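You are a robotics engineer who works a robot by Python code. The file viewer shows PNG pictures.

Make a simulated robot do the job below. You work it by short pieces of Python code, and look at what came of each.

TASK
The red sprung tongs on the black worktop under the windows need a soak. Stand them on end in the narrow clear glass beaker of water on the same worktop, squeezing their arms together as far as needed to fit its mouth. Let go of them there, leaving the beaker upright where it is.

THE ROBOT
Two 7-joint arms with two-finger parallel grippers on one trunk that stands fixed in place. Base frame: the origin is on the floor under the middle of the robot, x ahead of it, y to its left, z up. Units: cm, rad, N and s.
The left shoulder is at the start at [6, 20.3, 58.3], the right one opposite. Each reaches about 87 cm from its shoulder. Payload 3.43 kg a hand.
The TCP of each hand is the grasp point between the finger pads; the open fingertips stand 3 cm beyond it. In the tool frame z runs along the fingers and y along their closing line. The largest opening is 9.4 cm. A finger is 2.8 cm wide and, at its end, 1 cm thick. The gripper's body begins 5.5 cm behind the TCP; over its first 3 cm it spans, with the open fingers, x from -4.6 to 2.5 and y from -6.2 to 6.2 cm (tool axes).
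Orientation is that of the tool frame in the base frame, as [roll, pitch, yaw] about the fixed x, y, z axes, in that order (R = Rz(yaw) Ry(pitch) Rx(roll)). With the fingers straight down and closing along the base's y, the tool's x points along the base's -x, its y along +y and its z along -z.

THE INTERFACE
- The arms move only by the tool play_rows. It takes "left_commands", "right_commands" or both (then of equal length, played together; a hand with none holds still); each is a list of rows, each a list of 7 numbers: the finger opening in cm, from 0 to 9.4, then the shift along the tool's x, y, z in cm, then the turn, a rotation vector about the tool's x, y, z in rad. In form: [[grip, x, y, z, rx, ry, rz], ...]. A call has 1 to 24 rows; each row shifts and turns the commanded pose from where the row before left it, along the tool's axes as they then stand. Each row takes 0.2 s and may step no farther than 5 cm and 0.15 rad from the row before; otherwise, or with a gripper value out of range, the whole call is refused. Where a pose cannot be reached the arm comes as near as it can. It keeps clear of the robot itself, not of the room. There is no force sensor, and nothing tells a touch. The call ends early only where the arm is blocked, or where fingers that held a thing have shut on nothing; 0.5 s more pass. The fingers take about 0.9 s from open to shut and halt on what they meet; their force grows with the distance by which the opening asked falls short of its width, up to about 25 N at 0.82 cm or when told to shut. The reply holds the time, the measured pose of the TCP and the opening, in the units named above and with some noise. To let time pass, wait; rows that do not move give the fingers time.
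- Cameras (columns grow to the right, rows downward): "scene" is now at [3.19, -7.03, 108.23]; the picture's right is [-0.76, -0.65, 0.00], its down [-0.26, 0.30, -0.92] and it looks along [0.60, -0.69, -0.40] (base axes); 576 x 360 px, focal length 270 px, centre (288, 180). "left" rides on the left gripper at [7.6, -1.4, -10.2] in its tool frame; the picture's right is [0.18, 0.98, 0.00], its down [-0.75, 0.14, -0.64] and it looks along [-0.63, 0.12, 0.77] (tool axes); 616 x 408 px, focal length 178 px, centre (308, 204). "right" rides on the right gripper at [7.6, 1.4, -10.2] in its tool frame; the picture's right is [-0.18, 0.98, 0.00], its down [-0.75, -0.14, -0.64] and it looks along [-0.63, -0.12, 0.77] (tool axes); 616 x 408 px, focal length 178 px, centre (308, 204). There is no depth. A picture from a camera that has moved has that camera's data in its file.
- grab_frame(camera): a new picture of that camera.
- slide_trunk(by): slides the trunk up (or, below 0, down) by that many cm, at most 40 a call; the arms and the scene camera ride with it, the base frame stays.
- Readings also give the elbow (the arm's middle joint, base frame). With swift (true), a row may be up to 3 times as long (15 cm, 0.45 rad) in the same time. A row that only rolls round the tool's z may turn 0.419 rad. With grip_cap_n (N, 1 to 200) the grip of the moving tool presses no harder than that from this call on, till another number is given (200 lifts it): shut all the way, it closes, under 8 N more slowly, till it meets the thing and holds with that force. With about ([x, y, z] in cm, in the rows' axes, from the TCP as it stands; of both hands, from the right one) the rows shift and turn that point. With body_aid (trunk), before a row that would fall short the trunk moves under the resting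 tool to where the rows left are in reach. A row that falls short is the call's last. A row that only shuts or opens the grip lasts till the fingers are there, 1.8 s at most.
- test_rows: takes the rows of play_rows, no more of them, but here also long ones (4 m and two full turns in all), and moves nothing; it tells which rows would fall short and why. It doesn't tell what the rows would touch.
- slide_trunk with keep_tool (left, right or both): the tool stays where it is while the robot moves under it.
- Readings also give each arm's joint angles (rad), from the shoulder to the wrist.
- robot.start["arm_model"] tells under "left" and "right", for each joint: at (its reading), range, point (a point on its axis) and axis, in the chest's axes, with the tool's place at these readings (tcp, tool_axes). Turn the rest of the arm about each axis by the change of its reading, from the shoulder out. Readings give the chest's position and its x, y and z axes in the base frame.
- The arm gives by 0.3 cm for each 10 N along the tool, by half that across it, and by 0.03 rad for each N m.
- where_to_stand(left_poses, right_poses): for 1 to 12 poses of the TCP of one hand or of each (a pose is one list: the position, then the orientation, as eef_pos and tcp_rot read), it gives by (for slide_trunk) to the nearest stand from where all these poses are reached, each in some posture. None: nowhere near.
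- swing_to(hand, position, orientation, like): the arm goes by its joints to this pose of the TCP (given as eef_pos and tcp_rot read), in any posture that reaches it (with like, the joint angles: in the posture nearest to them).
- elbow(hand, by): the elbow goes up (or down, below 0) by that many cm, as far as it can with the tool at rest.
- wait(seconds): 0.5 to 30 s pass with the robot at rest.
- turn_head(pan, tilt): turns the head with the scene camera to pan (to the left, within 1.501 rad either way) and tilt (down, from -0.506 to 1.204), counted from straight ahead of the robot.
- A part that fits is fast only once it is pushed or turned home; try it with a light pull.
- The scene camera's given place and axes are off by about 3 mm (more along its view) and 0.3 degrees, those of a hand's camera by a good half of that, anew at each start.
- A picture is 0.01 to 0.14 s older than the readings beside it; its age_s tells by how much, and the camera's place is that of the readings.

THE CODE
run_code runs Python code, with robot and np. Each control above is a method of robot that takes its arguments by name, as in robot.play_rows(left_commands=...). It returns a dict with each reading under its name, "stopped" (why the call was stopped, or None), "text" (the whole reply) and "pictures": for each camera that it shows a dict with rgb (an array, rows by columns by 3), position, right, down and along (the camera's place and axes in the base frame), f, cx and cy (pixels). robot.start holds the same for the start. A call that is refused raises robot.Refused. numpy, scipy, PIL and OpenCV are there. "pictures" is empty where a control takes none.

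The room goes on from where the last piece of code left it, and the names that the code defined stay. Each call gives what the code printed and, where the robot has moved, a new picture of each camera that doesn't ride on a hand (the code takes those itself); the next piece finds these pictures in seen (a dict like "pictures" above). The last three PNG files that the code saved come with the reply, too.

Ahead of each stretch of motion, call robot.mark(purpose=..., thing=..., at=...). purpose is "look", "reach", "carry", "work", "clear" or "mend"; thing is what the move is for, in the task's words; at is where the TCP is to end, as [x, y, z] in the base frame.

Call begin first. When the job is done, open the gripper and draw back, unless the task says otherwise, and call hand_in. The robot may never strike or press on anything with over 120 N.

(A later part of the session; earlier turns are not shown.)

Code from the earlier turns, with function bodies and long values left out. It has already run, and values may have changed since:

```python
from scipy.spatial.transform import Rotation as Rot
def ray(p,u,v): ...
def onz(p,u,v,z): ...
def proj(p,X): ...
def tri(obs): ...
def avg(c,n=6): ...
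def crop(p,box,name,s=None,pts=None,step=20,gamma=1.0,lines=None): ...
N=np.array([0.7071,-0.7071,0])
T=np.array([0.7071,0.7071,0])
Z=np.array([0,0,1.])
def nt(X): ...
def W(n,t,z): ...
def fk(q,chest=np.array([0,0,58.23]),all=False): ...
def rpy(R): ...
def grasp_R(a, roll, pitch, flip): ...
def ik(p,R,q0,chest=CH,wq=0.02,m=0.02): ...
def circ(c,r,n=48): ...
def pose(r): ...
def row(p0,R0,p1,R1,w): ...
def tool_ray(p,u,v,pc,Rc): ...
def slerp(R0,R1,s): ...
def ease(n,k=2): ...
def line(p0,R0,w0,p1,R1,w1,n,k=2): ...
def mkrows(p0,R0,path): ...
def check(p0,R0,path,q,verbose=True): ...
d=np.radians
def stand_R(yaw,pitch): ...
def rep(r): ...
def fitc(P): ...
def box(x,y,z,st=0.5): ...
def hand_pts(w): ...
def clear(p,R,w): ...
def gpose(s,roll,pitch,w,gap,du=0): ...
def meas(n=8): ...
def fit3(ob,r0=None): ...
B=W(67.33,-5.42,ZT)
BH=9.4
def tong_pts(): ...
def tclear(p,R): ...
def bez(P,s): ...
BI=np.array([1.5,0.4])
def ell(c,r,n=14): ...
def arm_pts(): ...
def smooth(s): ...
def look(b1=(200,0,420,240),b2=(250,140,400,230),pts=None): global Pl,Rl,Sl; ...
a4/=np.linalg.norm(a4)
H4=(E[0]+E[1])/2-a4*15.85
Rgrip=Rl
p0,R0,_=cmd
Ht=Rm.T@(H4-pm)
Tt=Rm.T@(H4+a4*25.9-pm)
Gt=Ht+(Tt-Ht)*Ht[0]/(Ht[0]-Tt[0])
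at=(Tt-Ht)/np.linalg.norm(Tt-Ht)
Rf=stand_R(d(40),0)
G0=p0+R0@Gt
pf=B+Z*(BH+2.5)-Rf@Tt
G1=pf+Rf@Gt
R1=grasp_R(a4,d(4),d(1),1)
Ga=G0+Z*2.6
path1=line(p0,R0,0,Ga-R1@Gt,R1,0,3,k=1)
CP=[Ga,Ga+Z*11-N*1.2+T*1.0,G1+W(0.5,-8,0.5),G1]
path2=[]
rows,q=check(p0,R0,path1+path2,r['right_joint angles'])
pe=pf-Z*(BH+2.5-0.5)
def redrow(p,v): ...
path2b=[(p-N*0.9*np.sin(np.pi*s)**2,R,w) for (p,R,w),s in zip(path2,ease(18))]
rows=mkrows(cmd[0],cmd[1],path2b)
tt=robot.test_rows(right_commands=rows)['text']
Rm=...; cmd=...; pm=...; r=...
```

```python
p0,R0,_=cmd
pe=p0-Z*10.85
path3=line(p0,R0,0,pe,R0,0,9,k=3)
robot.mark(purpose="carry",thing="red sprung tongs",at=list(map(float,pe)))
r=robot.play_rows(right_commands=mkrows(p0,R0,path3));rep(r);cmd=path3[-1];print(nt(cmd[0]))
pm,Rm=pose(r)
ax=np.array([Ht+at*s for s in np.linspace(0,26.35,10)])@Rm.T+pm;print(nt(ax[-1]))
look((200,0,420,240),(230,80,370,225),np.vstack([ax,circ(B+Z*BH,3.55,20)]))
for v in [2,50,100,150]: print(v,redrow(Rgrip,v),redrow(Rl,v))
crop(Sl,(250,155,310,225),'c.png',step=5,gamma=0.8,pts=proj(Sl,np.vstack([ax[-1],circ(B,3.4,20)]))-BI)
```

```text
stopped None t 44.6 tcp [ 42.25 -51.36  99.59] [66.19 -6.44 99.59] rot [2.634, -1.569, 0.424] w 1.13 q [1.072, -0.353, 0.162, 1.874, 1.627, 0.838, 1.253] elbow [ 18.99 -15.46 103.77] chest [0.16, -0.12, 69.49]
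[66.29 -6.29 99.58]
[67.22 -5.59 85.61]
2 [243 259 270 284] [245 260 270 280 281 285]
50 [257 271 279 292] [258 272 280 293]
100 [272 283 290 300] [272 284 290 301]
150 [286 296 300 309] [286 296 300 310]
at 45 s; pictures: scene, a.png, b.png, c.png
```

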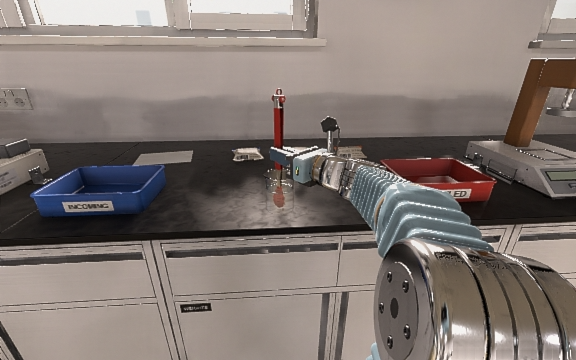

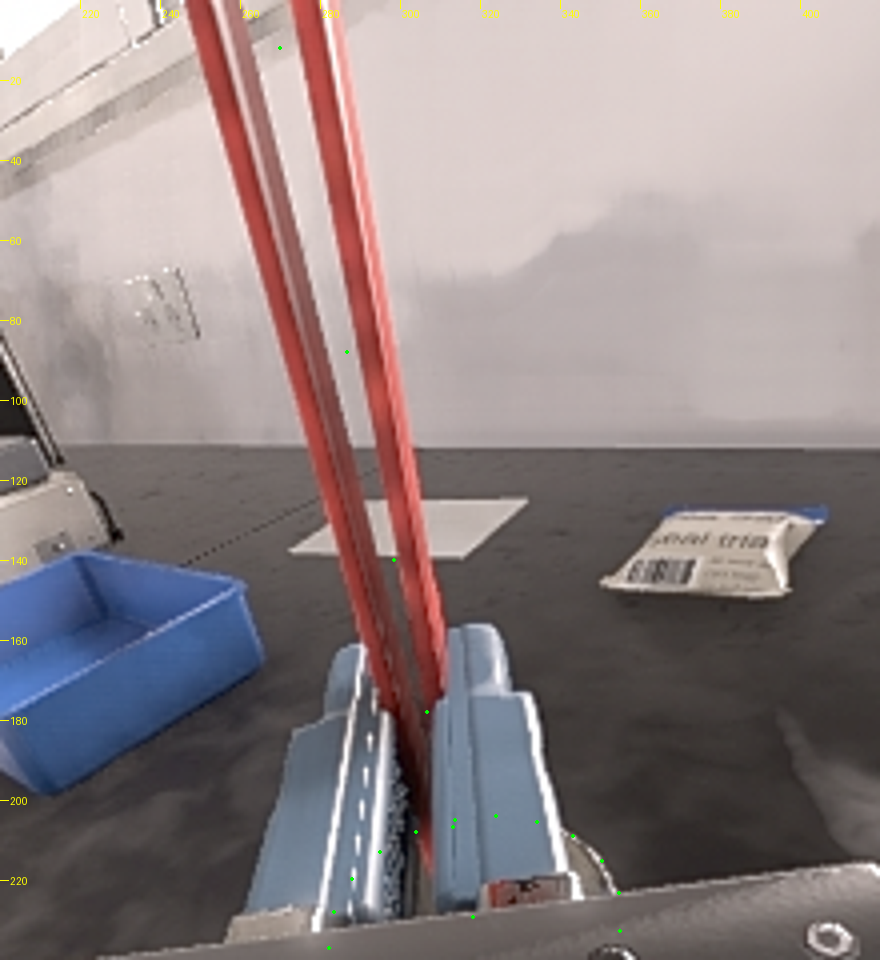

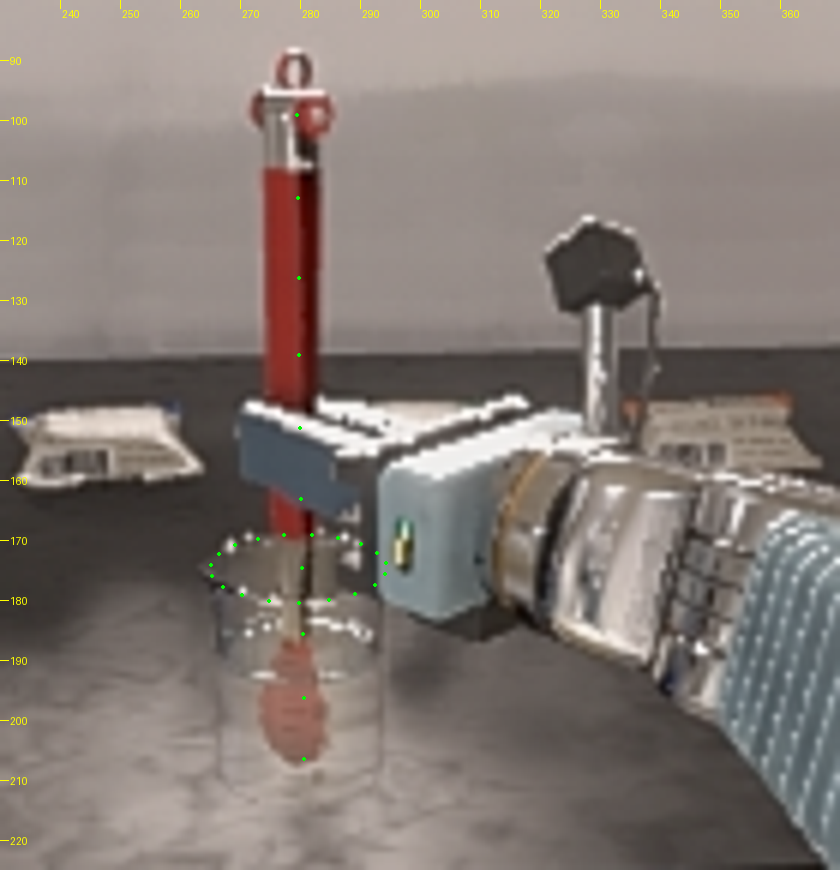

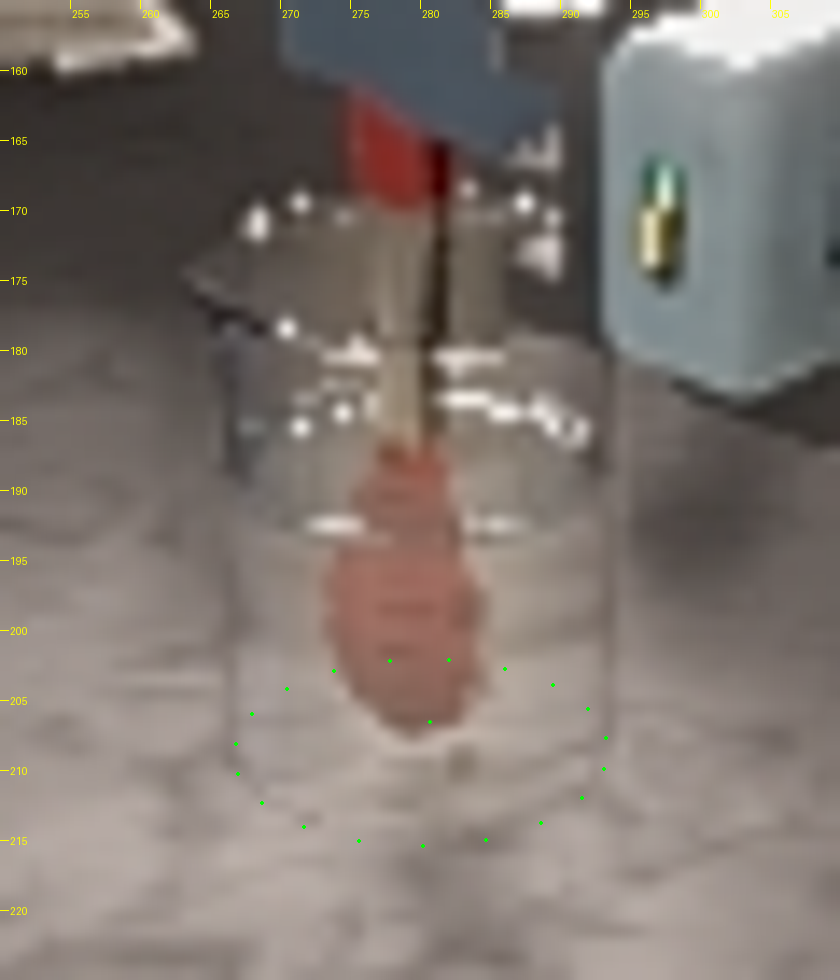

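```python
p0,R0,_=cmd
p1=p0+W(0.1,0.12,-0.2)
path4=[(p1,R0,w) for w in [1.5,2.0,2.5,3.0,3.5,4.0,4.6,5.5,6.8,8.2]]
robot.mark(purpose="clear",thing="red sprung tongs",at=list(map(float,p1)))
r=robot.play_rows(right_commands=mkrows(p0,R0,path4));rep(r);cmd=path4[-1]
look((150,0,470,260),(230,80,370,225),circ(B+Z*BH,3.55,20))
```

```text
stopped None t 47.2 tcp [ 42.61 -51.46  99.43] [66.52 -6.26 99.43] rot [-2.46, -1.567, -0.764] w 8.15 q [1.068, -0.347, 0.164, 1.876, 1.63, 0.833, 1.25] elbow [ 19.16 -15.57 103.55] chest [0.15, -0.11, 69.49]
at 47 s; pictures: scene, a.png, b.png
```

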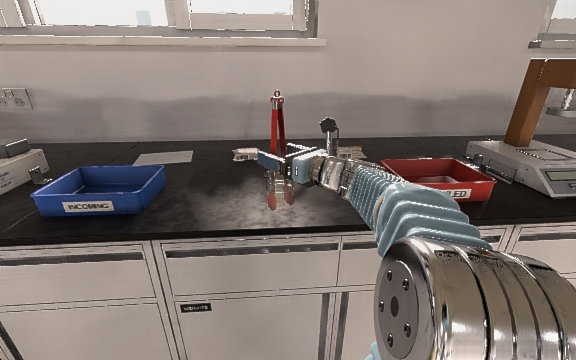

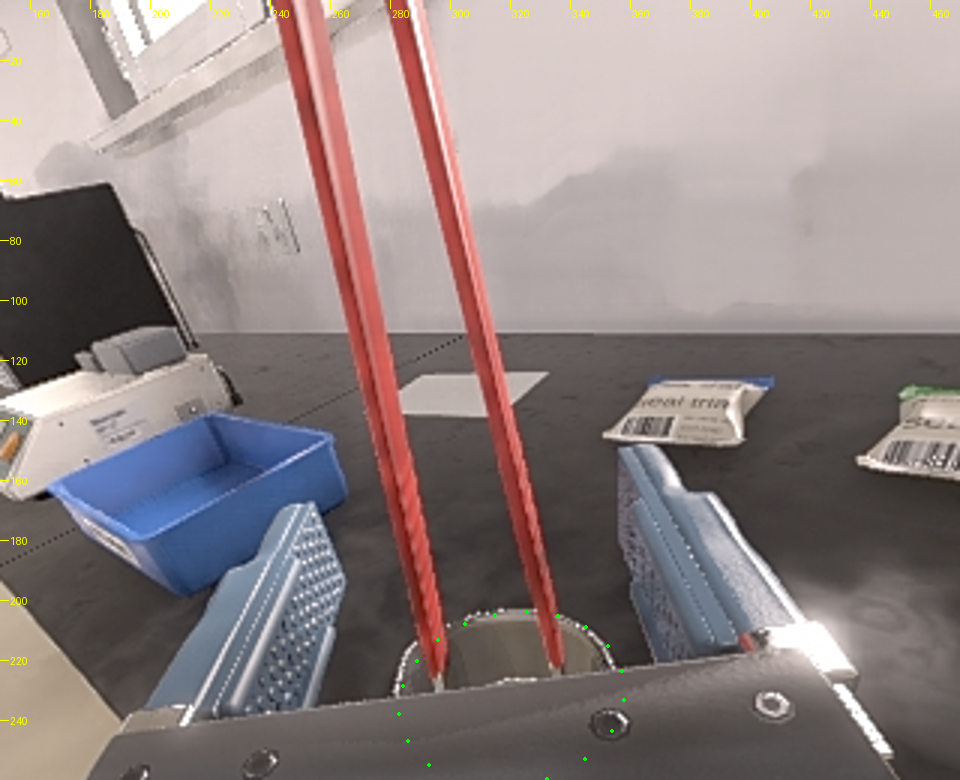

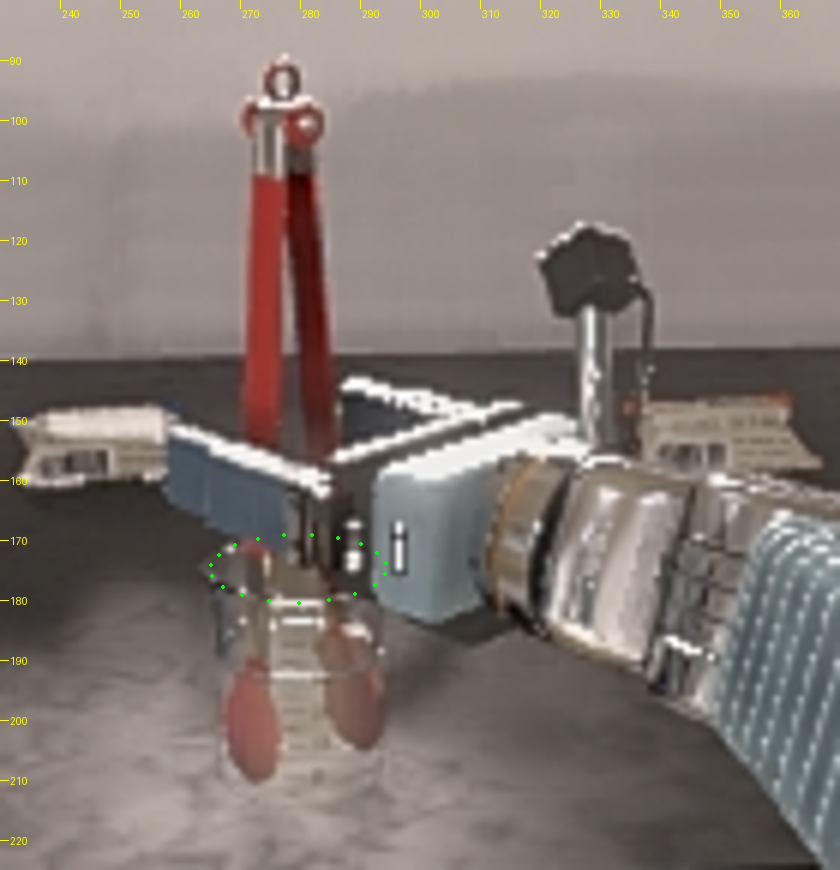

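```python
p0,R0,w0=cmd
p1=p0-R0[:,2]*15+Z*4
path5=line(p0,R0,w0,p1,R0,9.4,7)
rows=mkrows(p0,R0,path5);tt=robot.test_rows(right_commands=rows)['text'];print(tt)
if 'every row' in tt:
    robot.mark(purpose="clear",thing="red sprung tongs",at=list(map(float,p1)))
    r=robot.play_rows(right_commands=rows);rep(r);cmd=path5[-1]
    r=robot.wait(seconds=2)
    look((150,0,470,280),(230,80,370,225),circ(B+Z*BH,3.55,20))
```

```text
every row is in reach
stopped None t 49.5 tcp [ 27.6  -50.08 103.25] [ 54.93 -15.9  103.25] rot [-2.63, -1.567, -0.6] w 9.35 q [1.145, -0.583, -0.15, 1.916, 1.428, 1.21, 1.461] elbow [ 11.67 -13.17 103.13] chest [0.13, -0.1, 69.52]
at 52 s; pictures: scene, a.png, b.png
```

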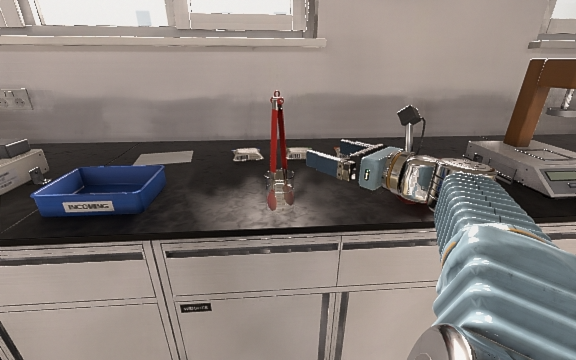

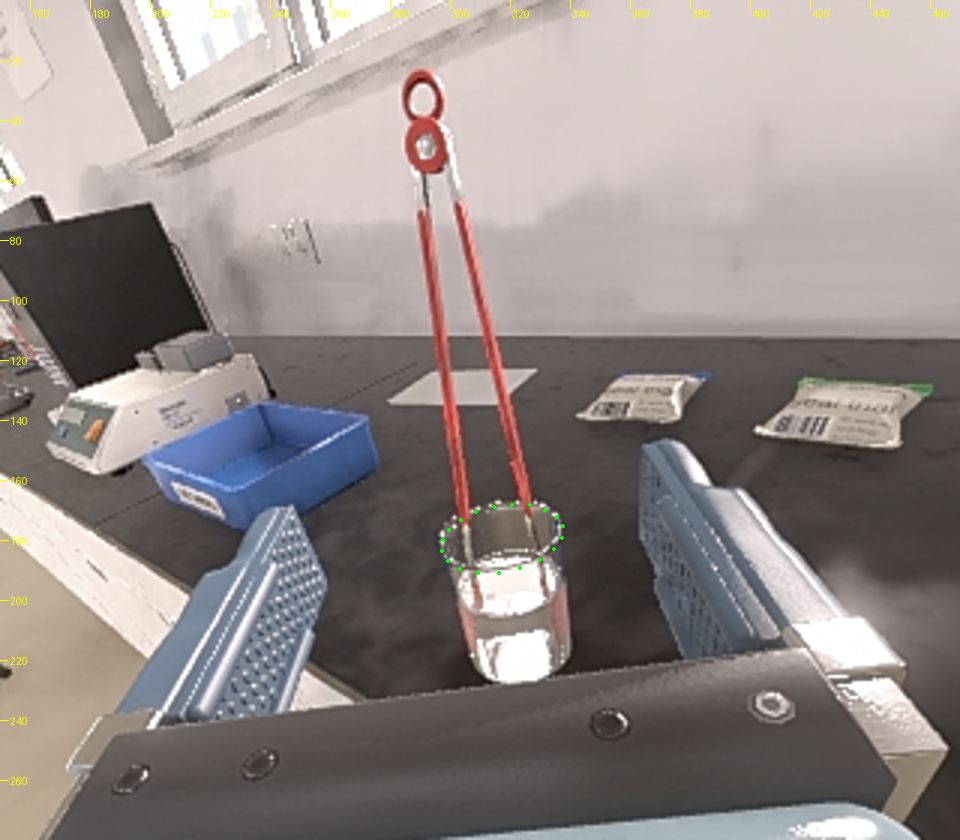

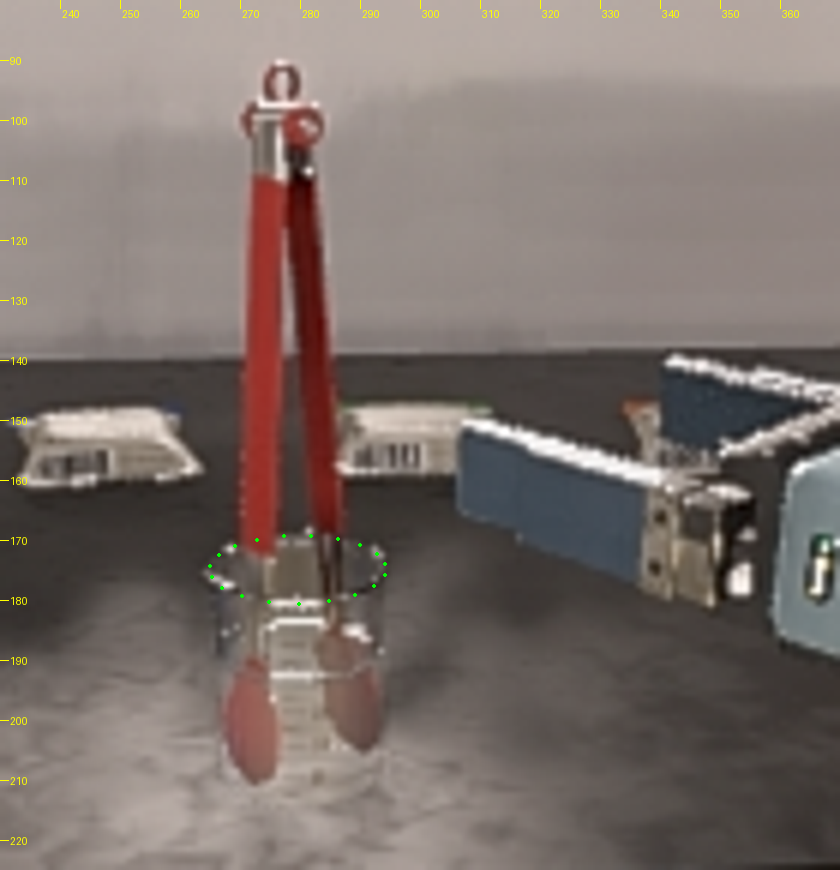

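Request:
hand_in()

```text
Handed in.
```

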